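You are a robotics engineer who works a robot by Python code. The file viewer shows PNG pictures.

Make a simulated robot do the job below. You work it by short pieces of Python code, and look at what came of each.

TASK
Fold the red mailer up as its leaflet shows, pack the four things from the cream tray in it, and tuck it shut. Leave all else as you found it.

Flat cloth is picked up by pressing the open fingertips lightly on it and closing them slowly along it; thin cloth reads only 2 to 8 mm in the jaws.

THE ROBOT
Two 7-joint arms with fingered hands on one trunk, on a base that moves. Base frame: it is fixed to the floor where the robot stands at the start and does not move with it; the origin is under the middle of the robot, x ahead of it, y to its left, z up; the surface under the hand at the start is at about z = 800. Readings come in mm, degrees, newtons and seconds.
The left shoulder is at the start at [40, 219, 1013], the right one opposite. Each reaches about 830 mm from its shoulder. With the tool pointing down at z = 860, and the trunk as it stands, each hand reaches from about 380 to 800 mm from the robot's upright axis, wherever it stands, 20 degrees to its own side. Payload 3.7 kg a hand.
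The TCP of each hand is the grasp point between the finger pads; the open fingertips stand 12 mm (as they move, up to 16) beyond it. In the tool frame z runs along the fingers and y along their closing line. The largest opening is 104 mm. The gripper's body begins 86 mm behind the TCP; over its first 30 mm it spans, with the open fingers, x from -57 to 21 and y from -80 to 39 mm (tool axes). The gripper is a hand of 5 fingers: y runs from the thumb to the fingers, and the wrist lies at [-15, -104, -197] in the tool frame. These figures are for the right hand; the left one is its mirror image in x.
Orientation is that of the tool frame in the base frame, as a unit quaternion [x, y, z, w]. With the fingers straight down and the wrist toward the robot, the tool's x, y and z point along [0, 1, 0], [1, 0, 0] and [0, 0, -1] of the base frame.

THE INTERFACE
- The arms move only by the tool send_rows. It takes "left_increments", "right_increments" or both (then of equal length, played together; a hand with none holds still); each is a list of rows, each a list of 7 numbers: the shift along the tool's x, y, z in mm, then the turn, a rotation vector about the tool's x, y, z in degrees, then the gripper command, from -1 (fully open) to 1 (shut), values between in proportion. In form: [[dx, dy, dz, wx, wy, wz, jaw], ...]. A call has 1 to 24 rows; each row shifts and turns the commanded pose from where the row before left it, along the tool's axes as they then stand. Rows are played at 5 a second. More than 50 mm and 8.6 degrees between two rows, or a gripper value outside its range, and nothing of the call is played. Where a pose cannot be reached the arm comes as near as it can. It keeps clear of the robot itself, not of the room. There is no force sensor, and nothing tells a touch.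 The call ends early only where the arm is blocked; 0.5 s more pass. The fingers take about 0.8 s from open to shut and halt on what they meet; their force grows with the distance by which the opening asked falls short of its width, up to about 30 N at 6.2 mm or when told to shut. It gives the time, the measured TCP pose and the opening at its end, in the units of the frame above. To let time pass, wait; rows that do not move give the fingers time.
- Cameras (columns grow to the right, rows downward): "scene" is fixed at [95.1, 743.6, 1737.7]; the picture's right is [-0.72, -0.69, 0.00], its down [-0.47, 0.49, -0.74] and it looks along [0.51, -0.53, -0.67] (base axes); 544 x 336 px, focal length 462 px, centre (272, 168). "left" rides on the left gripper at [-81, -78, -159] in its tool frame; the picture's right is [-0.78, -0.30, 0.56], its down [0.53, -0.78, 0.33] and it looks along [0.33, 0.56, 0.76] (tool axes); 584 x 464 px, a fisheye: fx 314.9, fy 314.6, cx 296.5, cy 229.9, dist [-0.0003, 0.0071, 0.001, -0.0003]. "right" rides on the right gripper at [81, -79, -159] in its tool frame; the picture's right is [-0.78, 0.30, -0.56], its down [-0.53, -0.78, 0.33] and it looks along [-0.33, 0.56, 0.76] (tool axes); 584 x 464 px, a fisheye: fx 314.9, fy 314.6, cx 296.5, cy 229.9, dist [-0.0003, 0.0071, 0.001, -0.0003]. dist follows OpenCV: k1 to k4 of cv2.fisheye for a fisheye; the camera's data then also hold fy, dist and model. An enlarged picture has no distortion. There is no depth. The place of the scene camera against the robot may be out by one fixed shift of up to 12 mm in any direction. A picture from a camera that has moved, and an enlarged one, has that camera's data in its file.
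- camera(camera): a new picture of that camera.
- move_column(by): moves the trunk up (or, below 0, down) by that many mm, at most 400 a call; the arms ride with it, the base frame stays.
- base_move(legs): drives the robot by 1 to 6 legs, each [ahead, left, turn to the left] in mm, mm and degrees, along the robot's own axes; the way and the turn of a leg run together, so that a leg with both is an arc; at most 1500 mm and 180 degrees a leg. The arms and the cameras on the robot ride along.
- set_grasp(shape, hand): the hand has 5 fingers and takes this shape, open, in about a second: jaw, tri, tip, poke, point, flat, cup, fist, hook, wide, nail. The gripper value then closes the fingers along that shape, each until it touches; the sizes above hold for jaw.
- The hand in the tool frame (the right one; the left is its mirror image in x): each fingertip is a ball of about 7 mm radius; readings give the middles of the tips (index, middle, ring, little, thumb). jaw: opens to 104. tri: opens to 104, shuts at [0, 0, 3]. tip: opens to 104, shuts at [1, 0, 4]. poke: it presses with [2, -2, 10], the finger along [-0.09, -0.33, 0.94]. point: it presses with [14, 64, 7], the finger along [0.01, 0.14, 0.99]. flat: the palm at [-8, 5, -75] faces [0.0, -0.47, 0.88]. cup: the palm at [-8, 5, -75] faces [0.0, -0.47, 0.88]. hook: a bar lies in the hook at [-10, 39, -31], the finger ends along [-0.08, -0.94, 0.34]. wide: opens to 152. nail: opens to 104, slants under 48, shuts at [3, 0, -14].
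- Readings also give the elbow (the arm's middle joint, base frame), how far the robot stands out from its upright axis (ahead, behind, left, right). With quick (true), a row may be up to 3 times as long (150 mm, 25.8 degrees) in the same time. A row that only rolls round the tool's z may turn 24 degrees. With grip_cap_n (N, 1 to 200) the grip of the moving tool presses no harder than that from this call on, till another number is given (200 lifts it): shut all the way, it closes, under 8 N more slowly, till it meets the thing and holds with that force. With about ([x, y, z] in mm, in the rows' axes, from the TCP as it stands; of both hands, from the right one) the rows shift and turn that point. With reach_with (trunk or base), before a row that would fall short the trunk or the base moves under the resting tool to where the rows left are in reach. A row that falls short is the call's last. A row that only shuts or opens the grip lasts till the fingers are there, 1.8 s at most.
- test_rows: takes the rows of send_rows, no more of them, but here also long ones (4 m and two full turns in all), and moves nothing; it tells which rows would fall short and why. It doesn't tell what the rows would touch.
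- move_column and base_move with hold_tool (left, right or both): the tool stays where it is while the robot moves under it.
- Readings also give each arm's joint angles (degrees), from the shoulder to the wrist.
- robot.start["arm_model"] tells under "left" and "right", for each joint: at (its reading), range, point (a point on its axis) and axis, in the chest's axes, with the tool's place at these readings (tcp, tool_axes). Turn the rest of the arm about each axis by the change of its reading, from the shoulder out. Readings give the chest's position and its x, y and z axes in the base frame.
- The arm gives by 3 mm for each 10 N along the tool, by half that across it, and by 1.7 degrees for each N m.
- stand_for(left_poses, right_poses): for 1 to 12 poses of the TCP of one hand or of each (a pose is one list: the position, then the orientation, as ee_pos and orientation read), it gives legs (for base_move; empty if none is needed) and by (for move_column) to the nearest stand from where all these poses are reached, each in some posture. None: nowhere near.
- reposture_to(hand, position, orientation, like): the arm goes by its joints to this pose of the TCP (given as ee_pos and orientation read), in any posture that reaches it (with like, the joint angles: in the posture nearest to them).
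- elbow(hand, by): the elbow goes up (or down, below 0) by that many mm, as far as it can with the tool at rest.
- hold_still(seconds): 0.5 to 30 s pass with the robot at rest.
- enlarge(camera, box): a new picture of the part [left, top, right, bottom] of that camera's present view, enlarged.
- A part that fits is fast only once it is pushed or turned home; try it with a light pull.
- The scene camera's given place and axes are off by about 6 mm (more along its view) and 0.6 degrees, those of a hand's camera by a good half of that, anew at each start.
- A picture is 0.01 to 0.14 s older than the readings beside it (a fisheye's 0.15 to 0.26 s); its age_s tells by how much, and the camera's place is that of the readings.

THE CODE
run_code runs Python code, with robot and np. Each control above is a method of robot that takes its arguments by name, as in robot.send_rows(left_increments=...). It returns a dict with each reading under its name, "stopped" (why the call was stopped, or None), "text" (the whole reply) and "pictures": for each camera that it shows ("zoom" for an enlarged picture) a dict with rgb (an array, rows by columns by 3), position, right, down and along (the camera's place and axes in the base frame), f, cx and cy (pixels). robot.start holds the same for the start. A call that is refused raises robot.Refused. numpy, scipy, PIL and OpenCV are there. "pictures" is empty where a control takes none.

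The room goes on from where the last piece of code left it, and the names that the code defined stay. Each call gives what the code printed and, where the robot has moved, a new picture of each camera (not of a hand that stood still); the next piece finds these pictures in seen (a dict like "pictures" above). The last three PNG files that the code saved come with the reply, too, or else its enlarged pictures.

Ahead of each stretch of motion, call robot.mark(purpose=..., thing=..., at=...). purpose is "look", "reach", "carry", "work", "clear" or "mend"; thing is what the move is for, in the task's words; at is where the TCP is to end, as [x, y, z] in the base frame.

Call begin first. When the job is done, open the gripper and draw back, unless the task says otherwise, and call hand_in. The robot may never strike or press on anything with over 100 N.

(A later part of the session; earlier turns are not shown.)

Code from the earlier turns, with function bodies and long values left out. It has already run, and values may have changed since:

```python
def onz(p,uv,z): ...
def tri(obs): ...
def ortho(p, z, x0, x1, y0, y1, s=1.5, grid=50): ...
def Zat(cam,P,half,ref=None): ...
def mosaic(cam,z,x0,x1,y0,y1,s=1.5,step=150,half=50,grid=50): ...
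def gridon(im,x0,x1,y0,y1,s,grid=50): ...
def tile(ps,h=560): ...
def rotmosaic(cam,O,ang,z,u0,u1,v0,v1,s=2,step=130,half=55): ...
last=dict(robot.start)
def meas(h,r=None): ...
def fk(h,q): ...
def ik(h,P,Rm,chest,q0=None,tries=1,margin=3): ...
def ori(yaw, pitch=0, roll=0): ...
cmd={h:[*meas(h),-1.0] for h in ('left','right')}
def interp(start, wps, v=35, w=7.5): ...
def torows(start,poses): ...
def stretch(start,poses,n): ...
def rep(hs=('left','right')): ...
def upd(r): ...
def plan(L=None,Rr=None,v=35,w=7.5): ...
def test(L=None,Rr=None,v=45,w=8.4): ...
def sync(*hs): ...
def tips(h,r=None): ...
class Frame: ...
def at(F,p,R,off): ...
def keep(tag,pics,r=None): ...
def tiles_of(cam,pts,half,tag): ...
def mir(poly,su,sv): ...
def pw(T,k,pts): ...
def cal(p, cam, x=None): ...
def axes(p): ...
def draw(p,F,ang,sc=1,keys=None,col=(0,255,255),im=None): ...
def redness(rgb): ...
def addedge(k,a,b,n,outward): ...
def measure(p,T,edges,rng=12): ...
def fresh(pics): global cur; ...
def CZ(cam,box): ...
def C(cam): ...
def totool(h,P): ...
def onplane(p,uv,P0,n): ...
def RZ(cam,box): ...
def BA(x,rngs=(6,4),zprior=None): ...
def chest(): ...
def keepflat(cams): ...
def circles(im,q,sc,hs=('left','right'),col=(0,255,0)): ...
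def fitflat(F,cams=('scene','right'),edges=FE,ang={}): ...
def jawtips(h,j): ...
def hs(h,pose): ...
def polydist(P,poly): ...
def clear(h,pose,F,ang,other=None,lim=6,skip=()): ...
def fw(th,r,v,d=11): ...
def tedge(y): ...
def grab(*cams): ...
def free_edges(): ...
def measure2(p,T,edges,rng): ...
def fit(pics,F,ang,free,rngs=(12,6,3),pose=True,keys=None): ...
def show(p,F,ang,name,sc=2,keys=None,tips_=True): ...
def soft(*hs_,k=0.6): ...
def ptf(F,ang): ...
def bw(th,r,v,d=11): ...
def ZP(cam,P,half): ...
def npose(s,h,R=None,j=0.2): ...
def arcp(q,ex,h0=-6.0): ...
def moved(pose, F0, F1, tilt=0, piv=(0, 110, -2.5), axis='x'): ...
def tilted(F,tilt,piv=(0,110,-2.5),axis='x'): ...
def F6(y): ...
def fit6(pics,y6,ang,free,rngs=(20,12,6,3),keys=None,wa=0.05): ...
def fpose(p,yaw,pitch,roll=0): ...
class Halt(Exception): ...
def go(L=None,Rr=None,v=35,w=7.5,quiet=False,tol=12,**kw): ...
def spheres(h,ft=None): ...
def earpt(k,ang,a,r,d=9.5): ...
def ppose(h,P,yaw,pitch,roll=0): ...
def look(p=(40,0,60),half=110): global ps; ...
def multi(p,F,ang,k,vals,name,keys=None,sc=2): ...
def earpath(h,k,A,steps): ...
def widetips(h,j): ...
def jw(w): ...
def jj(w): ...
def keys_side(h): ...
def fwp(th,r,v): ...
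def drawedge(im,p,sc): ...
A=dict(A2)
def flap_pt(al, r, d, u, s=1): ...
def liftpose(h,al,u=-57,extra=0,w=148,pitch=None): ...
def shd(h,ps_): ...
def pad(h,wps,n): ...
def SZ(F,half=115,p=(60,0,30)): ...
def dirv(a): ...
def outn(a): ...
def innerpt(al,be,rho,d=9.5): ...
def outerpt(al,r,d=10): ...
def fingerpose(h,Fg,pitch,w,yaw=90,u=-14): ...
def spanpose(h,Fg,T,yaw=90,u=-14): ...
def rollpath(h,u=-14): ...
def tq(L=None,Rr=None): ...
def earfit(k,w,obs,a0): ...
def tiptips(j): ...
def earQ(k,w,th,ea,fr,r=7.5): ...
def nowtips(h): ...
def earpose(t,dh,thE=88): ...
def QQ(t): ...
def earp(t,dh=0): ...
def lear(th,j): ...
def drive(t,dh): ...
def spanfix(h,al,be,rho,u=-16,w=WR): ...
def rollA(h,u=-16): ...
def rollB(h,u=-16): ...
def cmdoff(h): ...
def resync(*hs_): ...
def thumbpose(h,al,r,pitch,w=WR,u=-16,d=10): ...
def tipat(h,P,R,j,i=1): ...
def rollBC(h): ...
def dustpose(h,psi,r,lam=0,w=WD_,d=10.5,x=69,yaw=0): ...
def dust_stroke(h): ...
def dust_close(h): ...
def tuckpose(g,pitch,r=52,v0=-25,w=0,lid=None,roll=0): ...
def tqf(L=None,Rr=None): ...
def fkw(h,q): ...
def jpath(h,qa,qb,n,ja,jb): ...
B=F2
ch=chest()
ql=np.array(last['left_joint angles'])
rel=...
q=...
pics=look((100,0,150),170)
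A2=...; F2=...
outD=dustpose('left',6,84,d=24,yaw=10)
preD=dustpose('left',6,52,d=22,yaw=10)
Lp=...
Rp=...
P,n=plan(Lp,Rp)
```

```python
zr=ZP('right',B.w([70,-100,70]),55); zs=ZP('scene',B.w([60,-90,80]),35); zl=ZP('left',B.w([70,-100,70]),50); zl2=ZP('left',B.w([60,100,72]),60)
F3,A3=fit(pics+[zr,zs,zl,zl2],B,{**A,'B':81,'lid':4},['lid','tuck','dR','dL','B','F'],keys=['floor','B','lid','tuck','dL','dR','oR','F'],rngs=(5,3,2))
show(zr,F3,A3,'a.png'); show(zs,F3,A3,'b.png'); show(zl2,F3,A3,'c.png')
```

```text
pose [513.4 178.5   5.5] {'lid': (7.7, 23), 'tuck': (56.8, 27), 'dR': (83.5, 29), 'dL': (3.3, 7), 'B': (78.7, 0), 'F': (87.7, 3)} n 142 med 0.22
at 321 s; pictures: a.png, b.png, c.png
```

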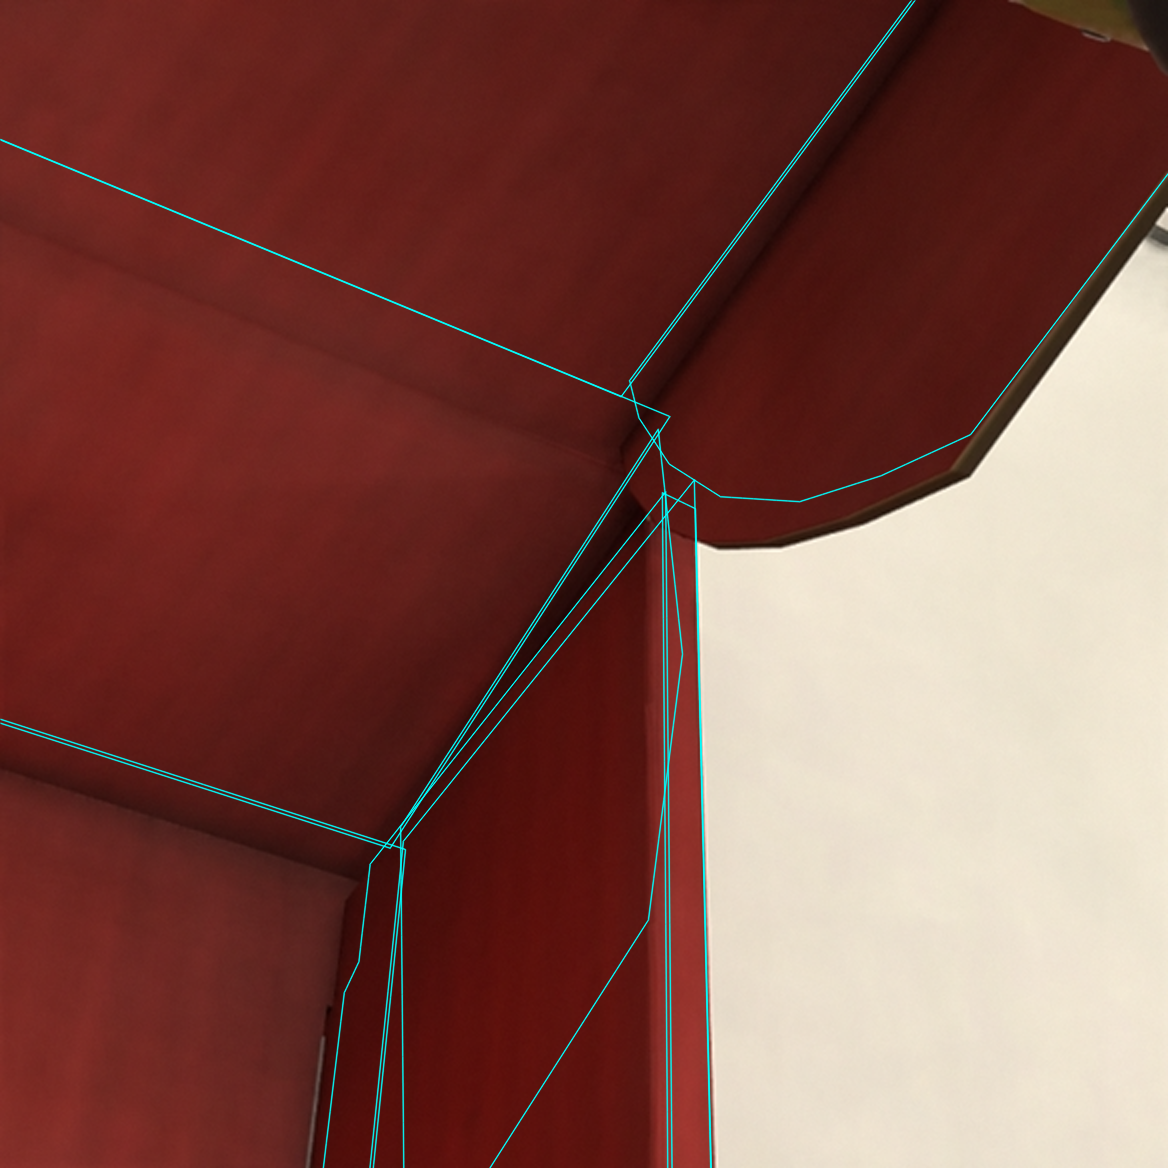

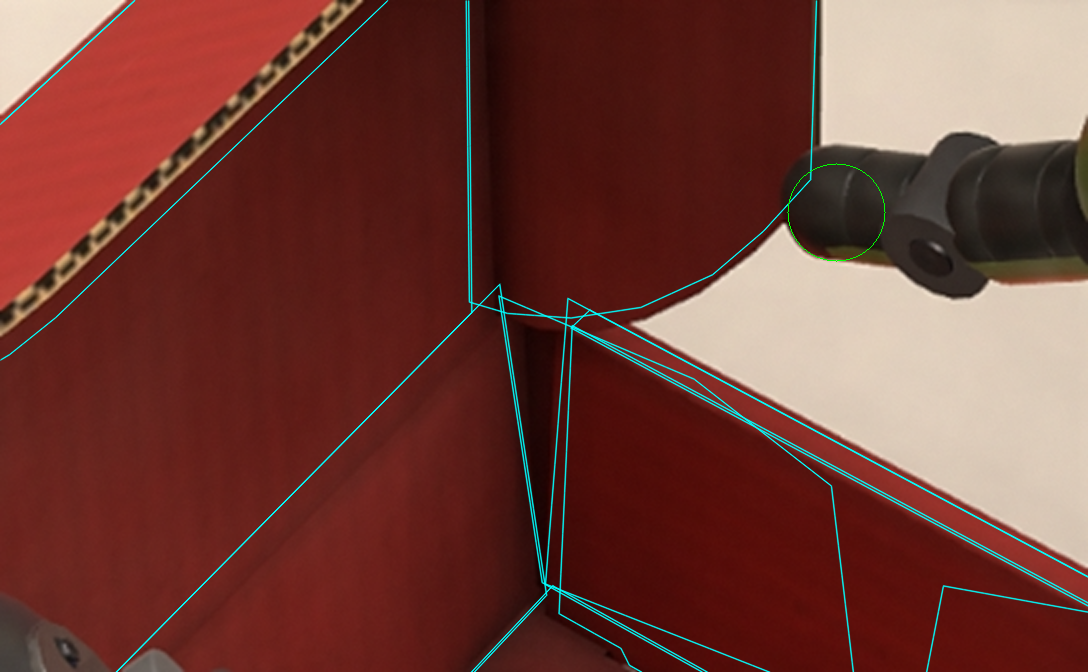

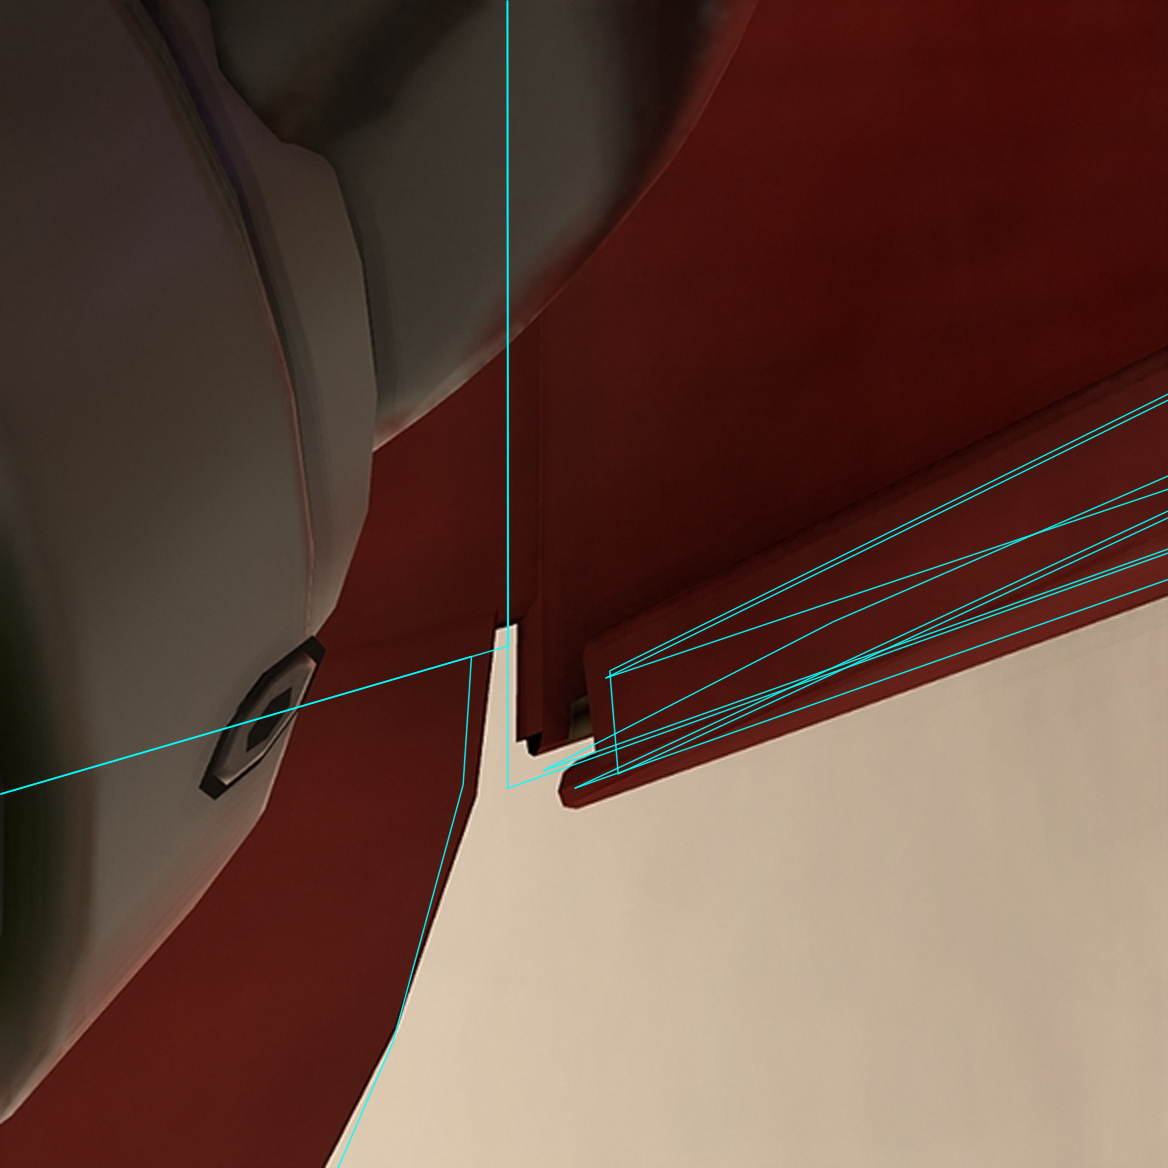

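```python
A.update(B=82.5,lid=2.3,tuck=58.5,dR=85,dL=2)
outD=dustpose('left',6,84,d=24,yaw=10)
Lp[-1]=outD+(2,)
print(tq(L=Lp,Rr=Rp))
robot.mark(purpose='reach',thing='left dust flap of the red mailer (the right hand holds the floor)',at=list(map(float,outD[0])))
r=go(L=Lp,Rr=Rp,tol=14,grip_cap_n=14)
pics=look((60,0,120),170)
F2,A2=fit(pics,B,A,['lid','tuck','dR','dL','B'],keys=['floor','B','lid','tuck','dL','dR','oR','F','oL'],rngs=(8,4,2))
show(pics[1],F2,A2,'b.png'); show(pics[2],F2,A2,'c.png'); show(pics[0],F2,A2,'a.png')
```

```text
('every row is in reach', 20)
left tcp [626.5 372.6 942.1] err [ 0.3 -0.3  1.7] rot [ 0.3 -0.1 -0.1] w 46.5 q [  78   43 -107   50   21   56  150] elb [ 268  566 1064]
right tcp [513.4 165.5 813.6] err [2.6 2.5 8. ] rot [ 0.3 -0.2  0. ] w 59.5 q [ 76  20 -95 102  38 -80  88] elb [ 375 -152 1052]
pose [517.7 179.9   5.4] {'lid': (-0.7, 20), 'tuck': (54.1, 24), 'dR': (86.9, 20), 'dL': (2.4, 8), 'B': (85.6, 4)} n 146 med 0.09
at 326 s; pictures: scene, right, left, b.png, c.png, a.png
```

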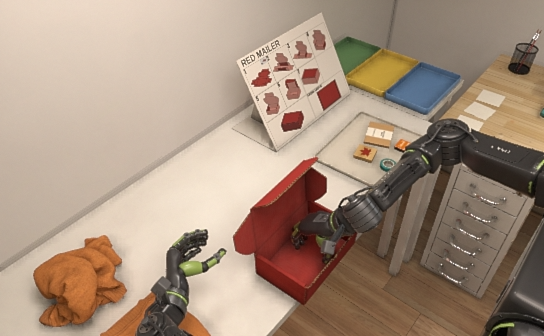

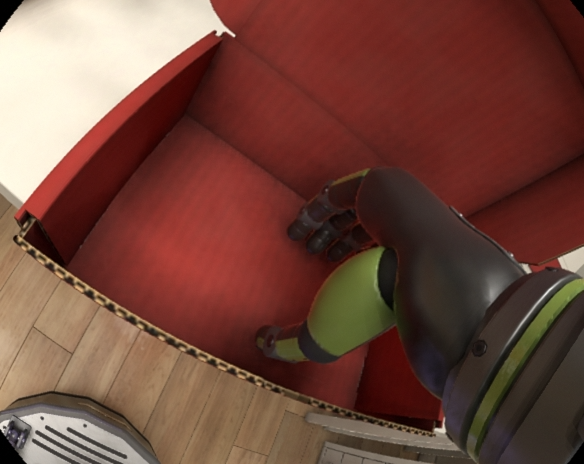

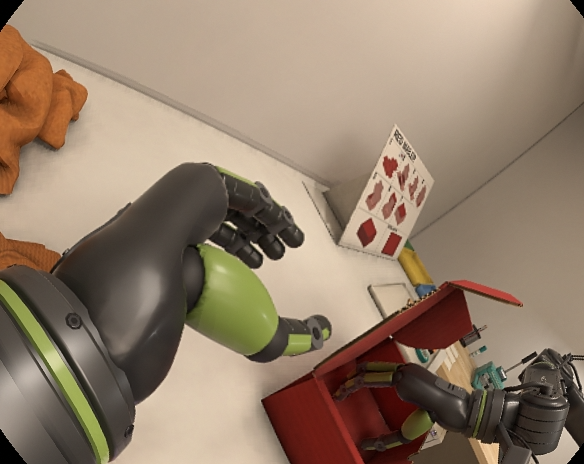

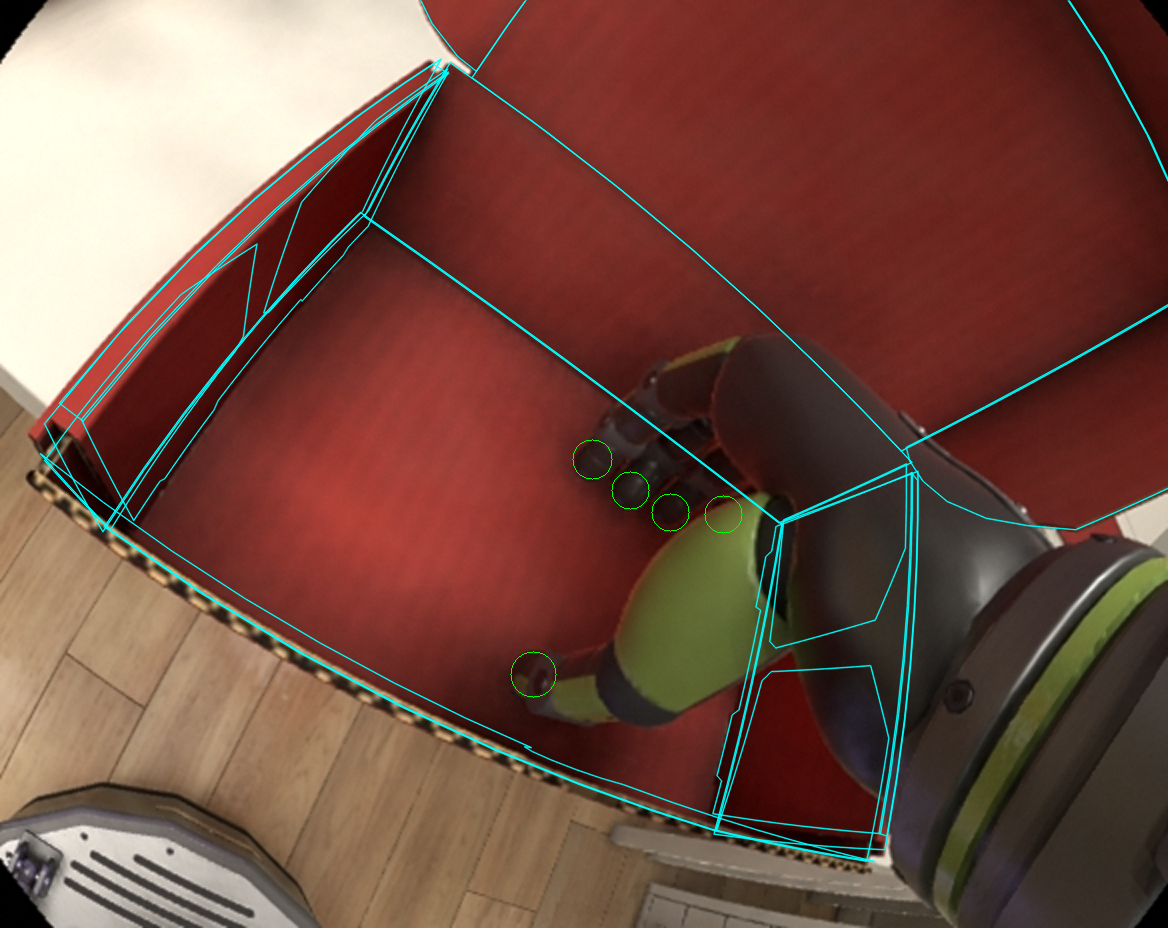

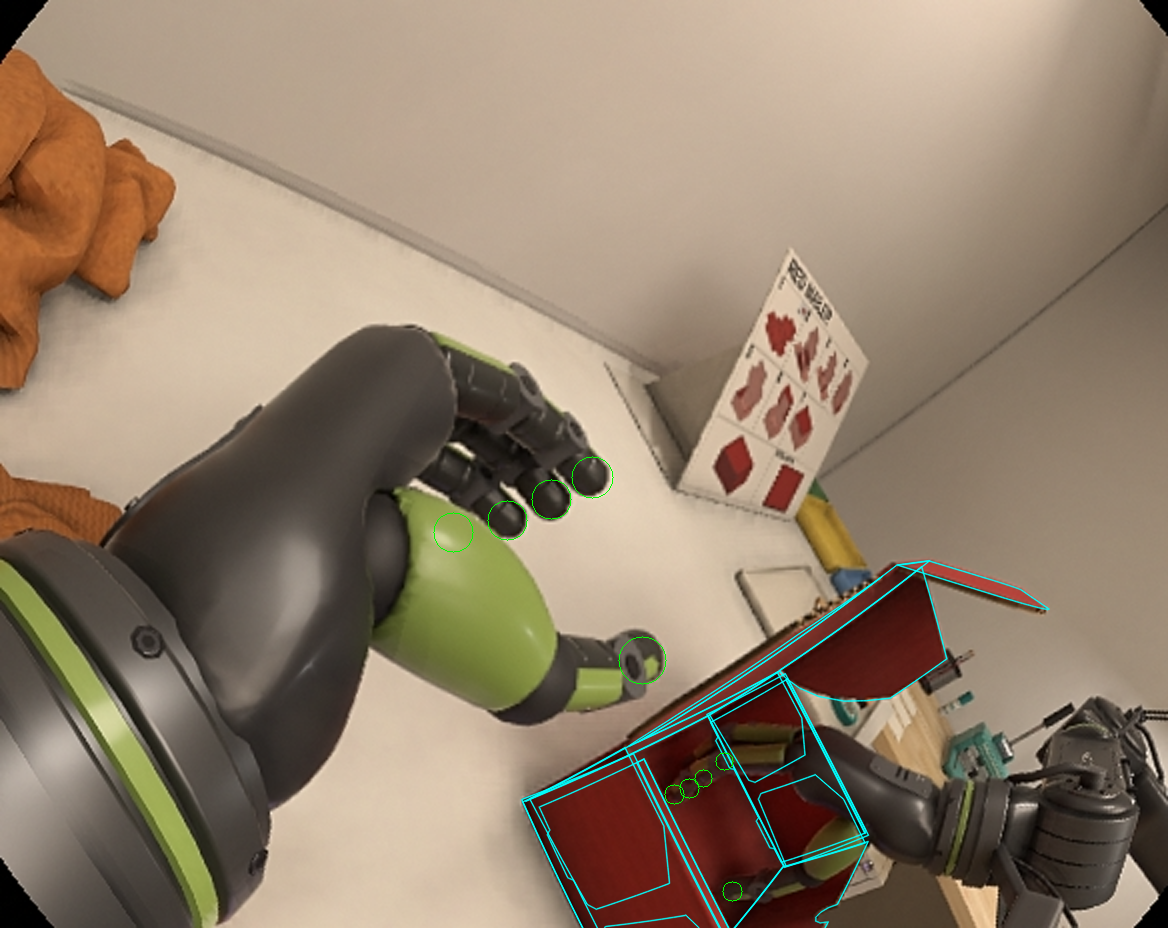

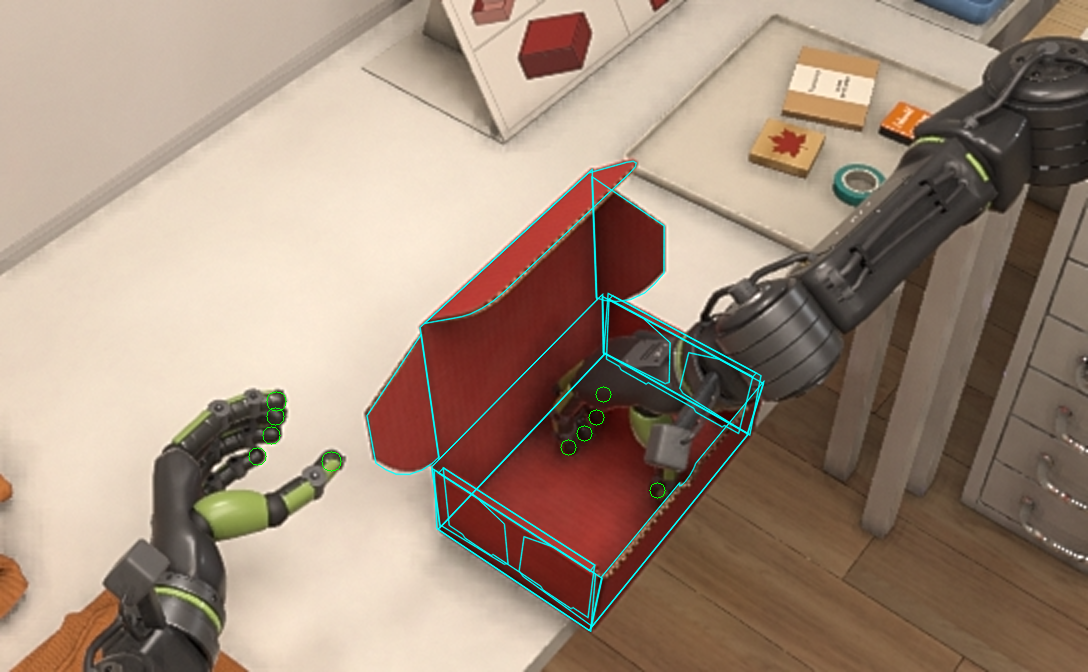

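```python
B0=B; B=F2; A.update({k:A2[k] for k in ['lid','tuck','dR','dL','B']})
preD=dustpose('left',6,52,d=19,yaw=10)
ST=[(6,52,0,8),(20,52,3,6),(35,51,7,3),(50,50,9,0),(65,49,9,0),(80,48,8,0),(95,48,6,0),(110,48,4,0),(122,48,2,0)]
wp=[preD+(2,)]+[w+(1,) for w in dust_stroke('left')]
print(tq(L=wp))
for q,(p_,r_,l_,y_) in zip(wp[1:],ST): print(np.round(B.b(q[0])),clear('left',q,B,{**A,'dL':p_,'lid':A['lid']+l_},cmd['right'],lim=3),'|',clear('right',cmd['right'],B,{**A,'dL':p_,'lid':A['lid']+l_+8},lim=10,skip=('floor',)))
robot.mark(purpose='work',thing='left dust flap of the red mailer',at=list(map(float,wp[-1][0])))
r=go(L=wp,grip_cap_n=11)
pics=look((60,0,120),170)
F2,A2=fit(pics,B,{**A,'dL':120,'lid':A['lid']+5},['lid','tuck','dR','dL','B'],keys=['floor','B','lid','tuck','dL','dR','oR','F','oL'],rngs=(10,5,2))
show(pics[1],F2,A2,'b.png'); show(pics[2],F2,A2,'c.png'); show(pics[0],F2,A2,'a.png')
```

```text
('every row is in reach', 11)
[117. 150. 139.] dL/thumb41:-2 | F/thumb46:5 table/middle10:-5
[100. 151. 140.] dL/thumb40:0 | F/thumb46:5 table/middle10:-5
[ 83. 148. 139.] dL/thumb40:-0 | F/thumb46:5 table/middle10:-5
[ 69. 142. 137.] dL/thumb40:-0 | F/thumb46:5 table/middle10:-5
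[ 61. 132. 136.] dL/thumb40:-0 | F/thumb46:5 table/middle10:-5
[ 57. 120. 137.] dL/thumb40:0 | F/thumb46:5 table/middle10:-5
[ 56. 108. 139.] dL/thumb40:0 | F/thumb46:5 table/middle10:-5
[ 58.  95. 140.] dL/thumb40:-0 | F/thumb46:5 table/middle10:-5
[ 63.  85. 142.] dL/thumb40:-0 | F/thumb46:5 table/middle10:-5
left tcp [572.8 269.7 945.5] err [-0.  -1.   0.7] rot [ 0.4  0.1 -0.1] w 48.3 q [ 68  53 -90  92  37  17 124] elb [ 216  609 1044]
pose [519.  179.4   5.4] {'lid': (-3.3, 40), 'tuck': (54.5, 25), 'dR': (87.6, 14), 'dL': (114.8, 20), 'B': (94.2, 1)} n 147 med 0.18
at 329 s; pictures: scene, right, left, b.png, c.png, a.png
```

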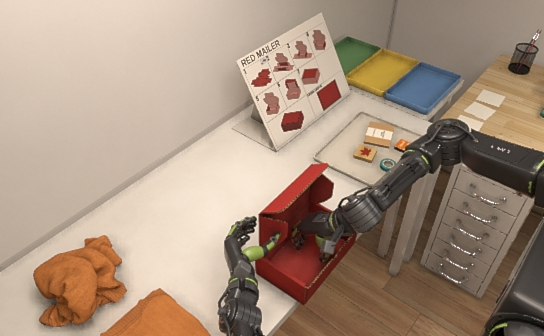

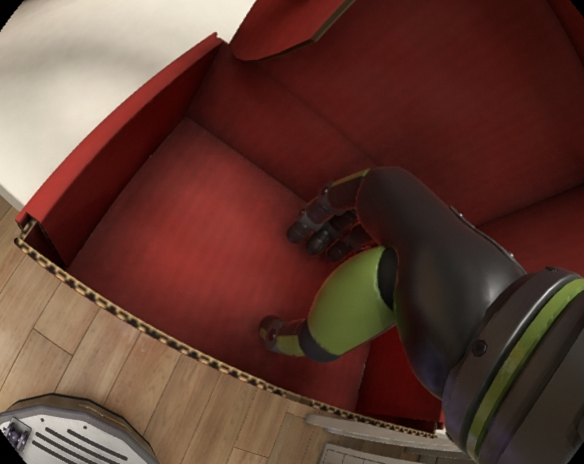

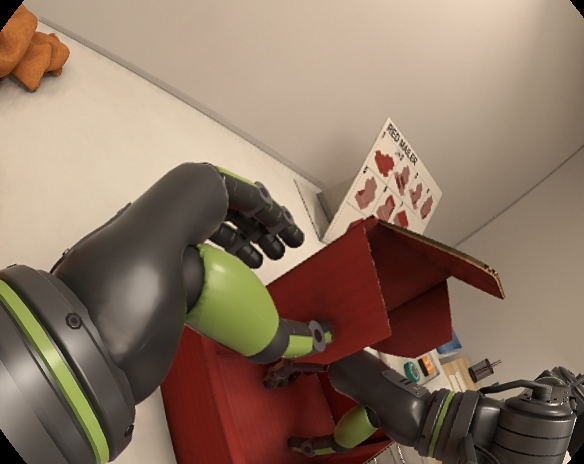

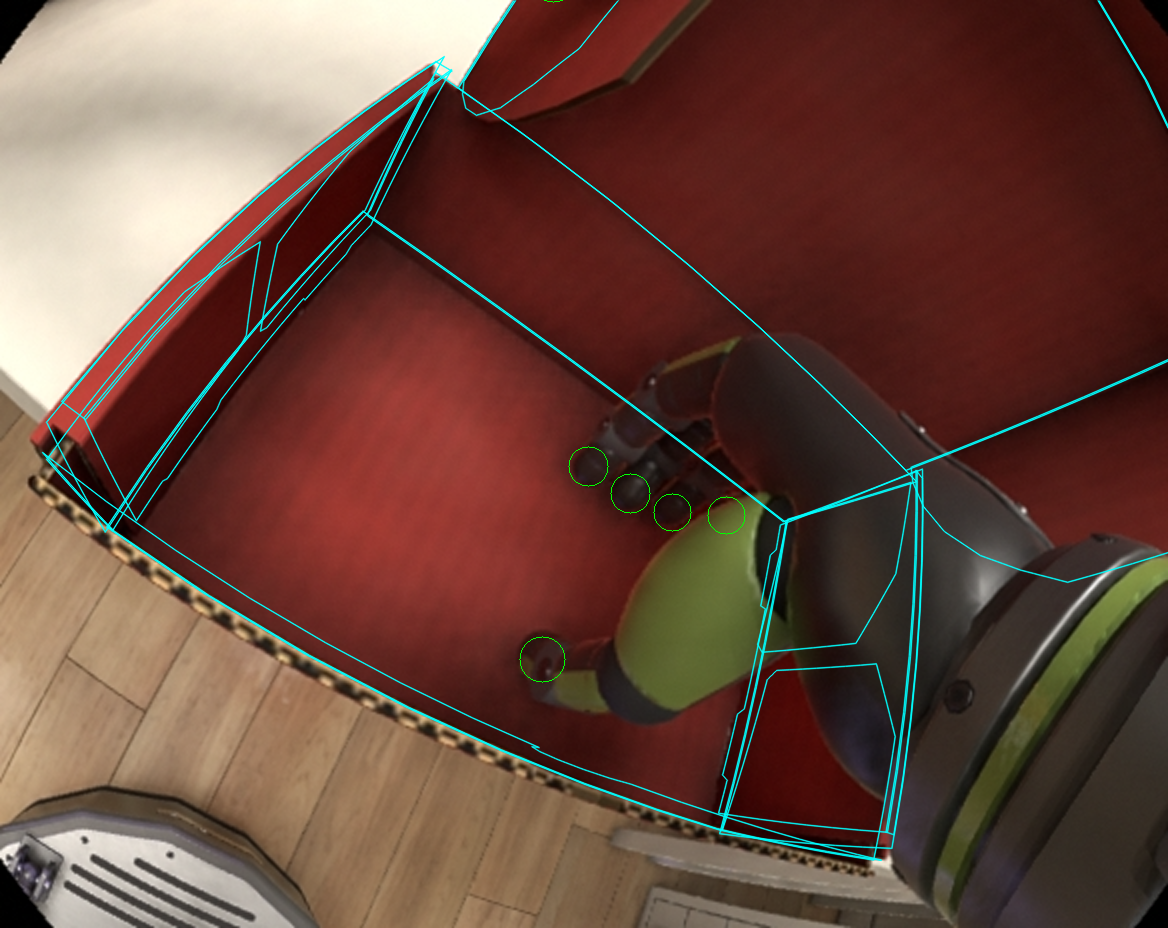

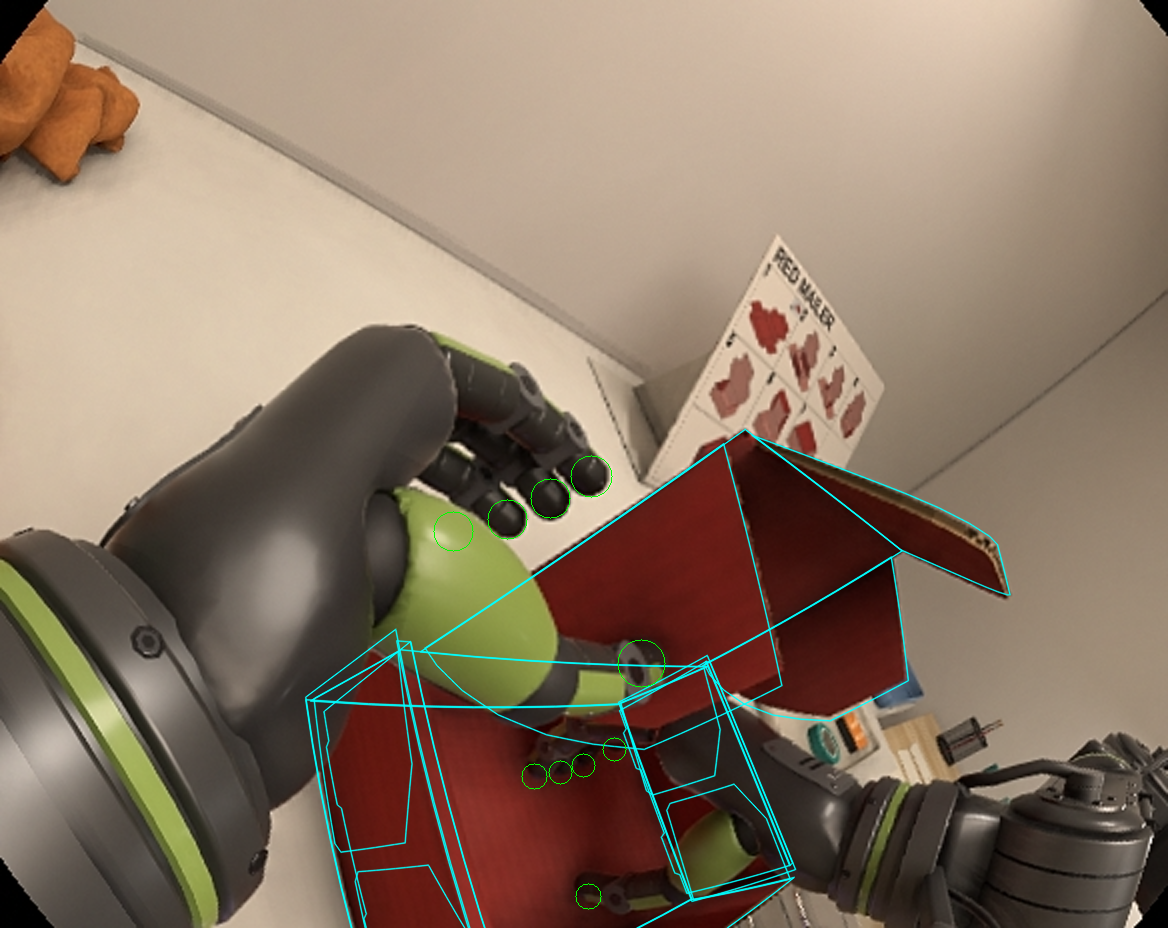

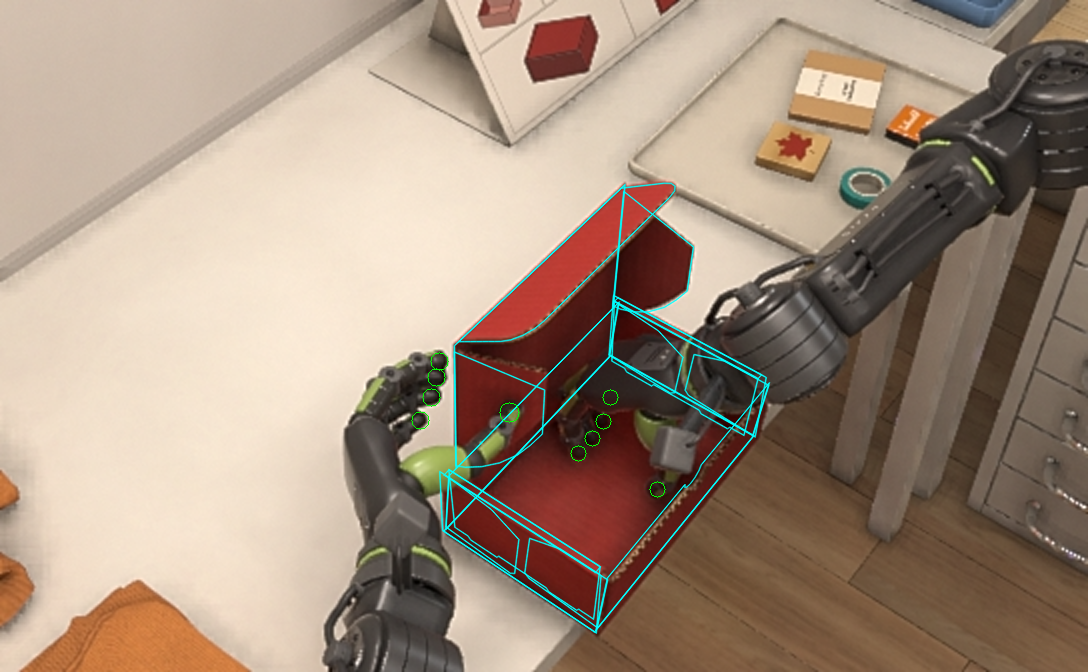

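```python
B=Frame(514.8,179.0,B.o[2],5.5); A.update(B=87.5,lid=-1.5,tuck=54.5,dR=87)
CL=[(135,46,40),(146,44,32),(156,43,23),(165,43,15),(173,43,9)]
wp=dust_close('left'); wp=wp+[wp[-1][:3]+(2,)]
for q in wp: print(np.round(B.b(q[0]),1))
print(tq(L=wp))
r=go(L=wp,grip_cap_n=18)
pics=look((60,0,120),170)
zr=ZP('right',B.w([70,70,110]),80); zs=ZP('scene',B.w([70,70,150]),45); zl=ZP('left',B.w([70,50,160]),80)
A2={**A,'dL':172}
show(zr,B,A2,'a.png'); show(zs,B,A2,'b.png'); show(zl,B,A2,'c.png')
```

```text
[ 65.1  76.8 142.1]
[ 67.8  71.4 141.7]
[ 69.5  67.1 141.2]
[ 71.3  63.4 140.8]
[ 73.9  61.  140.4]
[ 73.9  61.  140.4]
('every row is in reach', 7)
left tcp [581.5 244.7 944.3] err [-1.1 -2.1  0.8] rot [ 0.2  0.1 -0.1] w 23.2 q [ 66  50 -88  91  38  14 121] elb [ 233  594 1034]
at 331 s; pictures: scene, left, a.png, b.png, c.png
```

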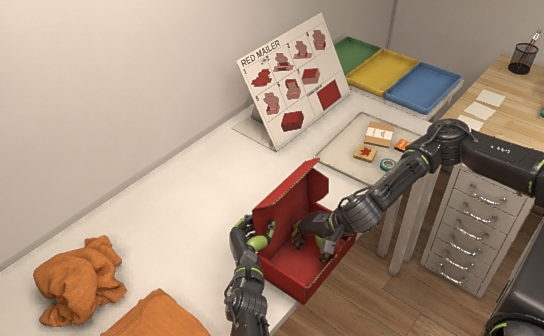

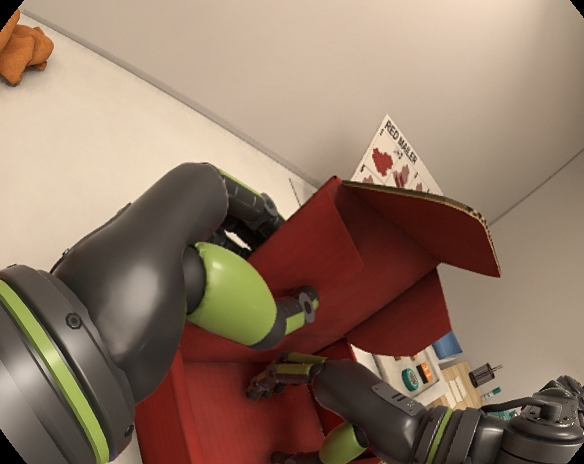

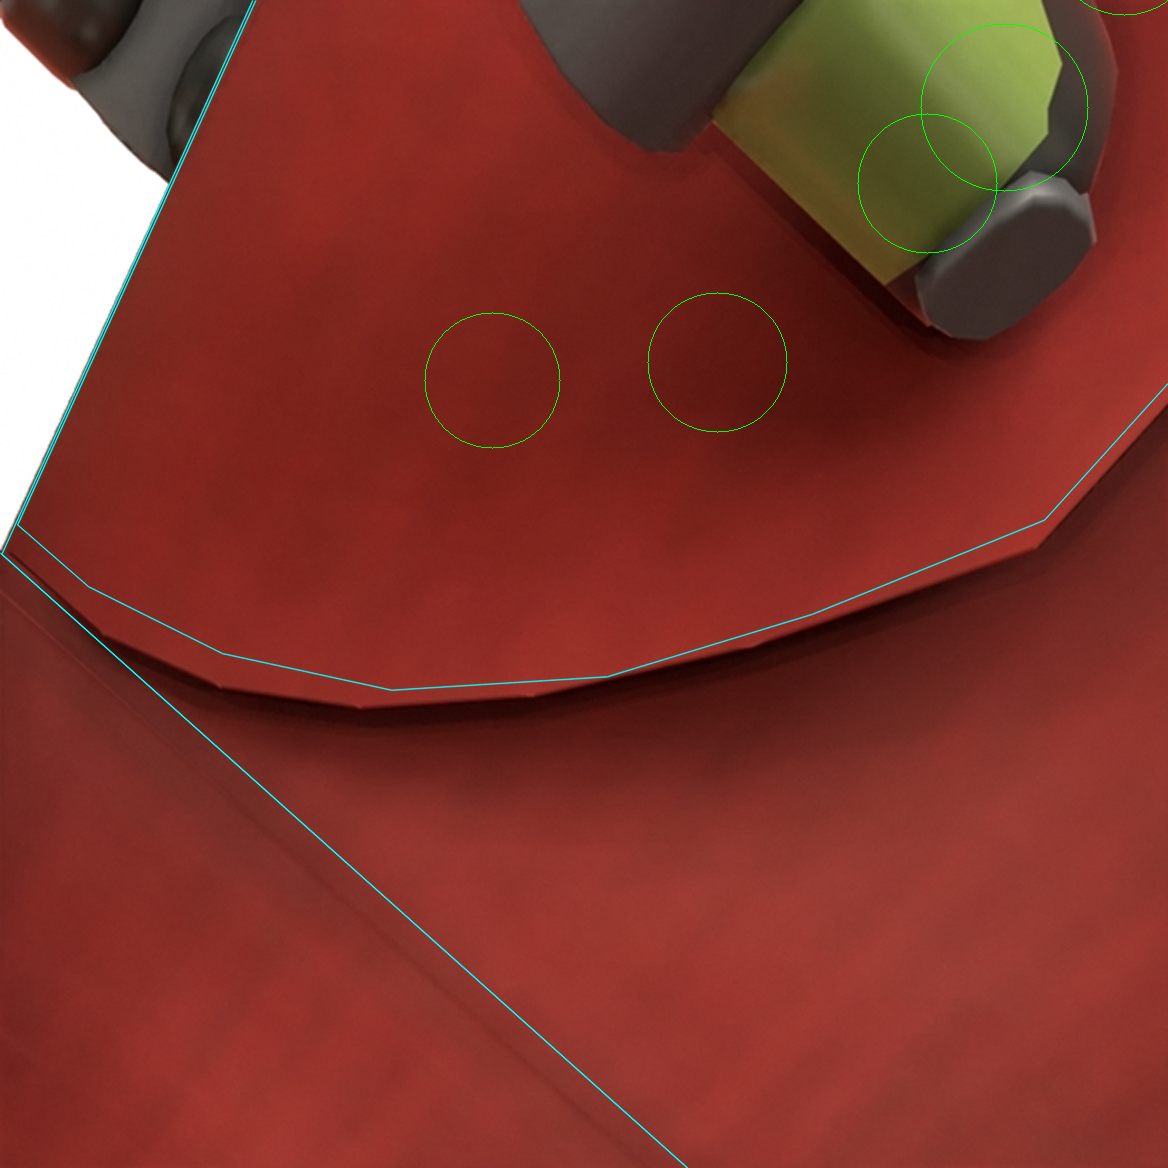

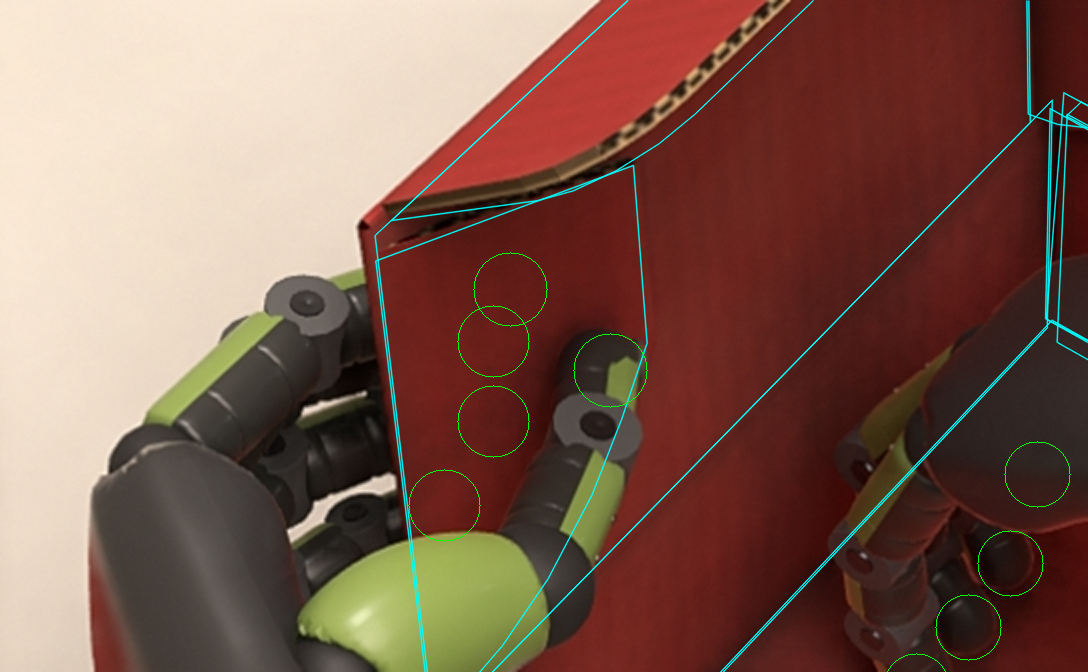

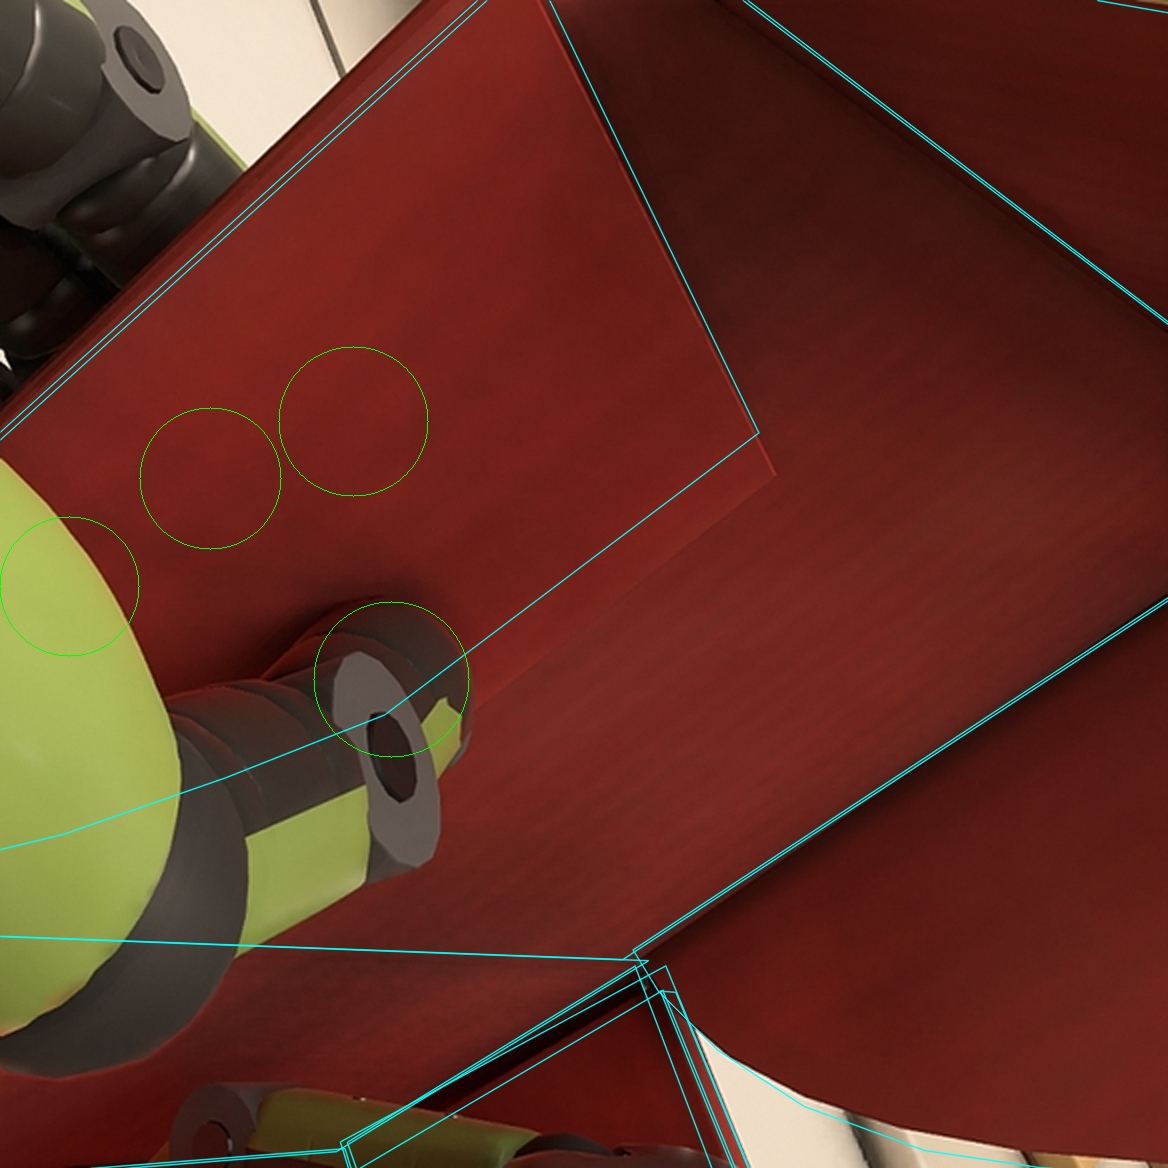

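```python
pics=look((60,0,120),170)
zr=ZP('right',B.w([70,70,110]),80); zs=ZP('scene',B.w([70,70,150]),45); zl=ZP('left',B.w([70,50,160]),80)
A2={**A,'dL':168}
show(zr,B,A2,'a.png'); show(zs,B,A2,'b.png'); show(zl,B,A2,'c.png')
print(last['left_fingertips'])
```

```text
[[-6.4, 13.2, 2.0], [10.3, 17.1, 2.9], [27.1, 13.8, -0.2], [41.5, 15.4, -12.1], [-1.2, -10.8, 1.6]]
at 331 s; pictures: a.png, b.png, c.png
```

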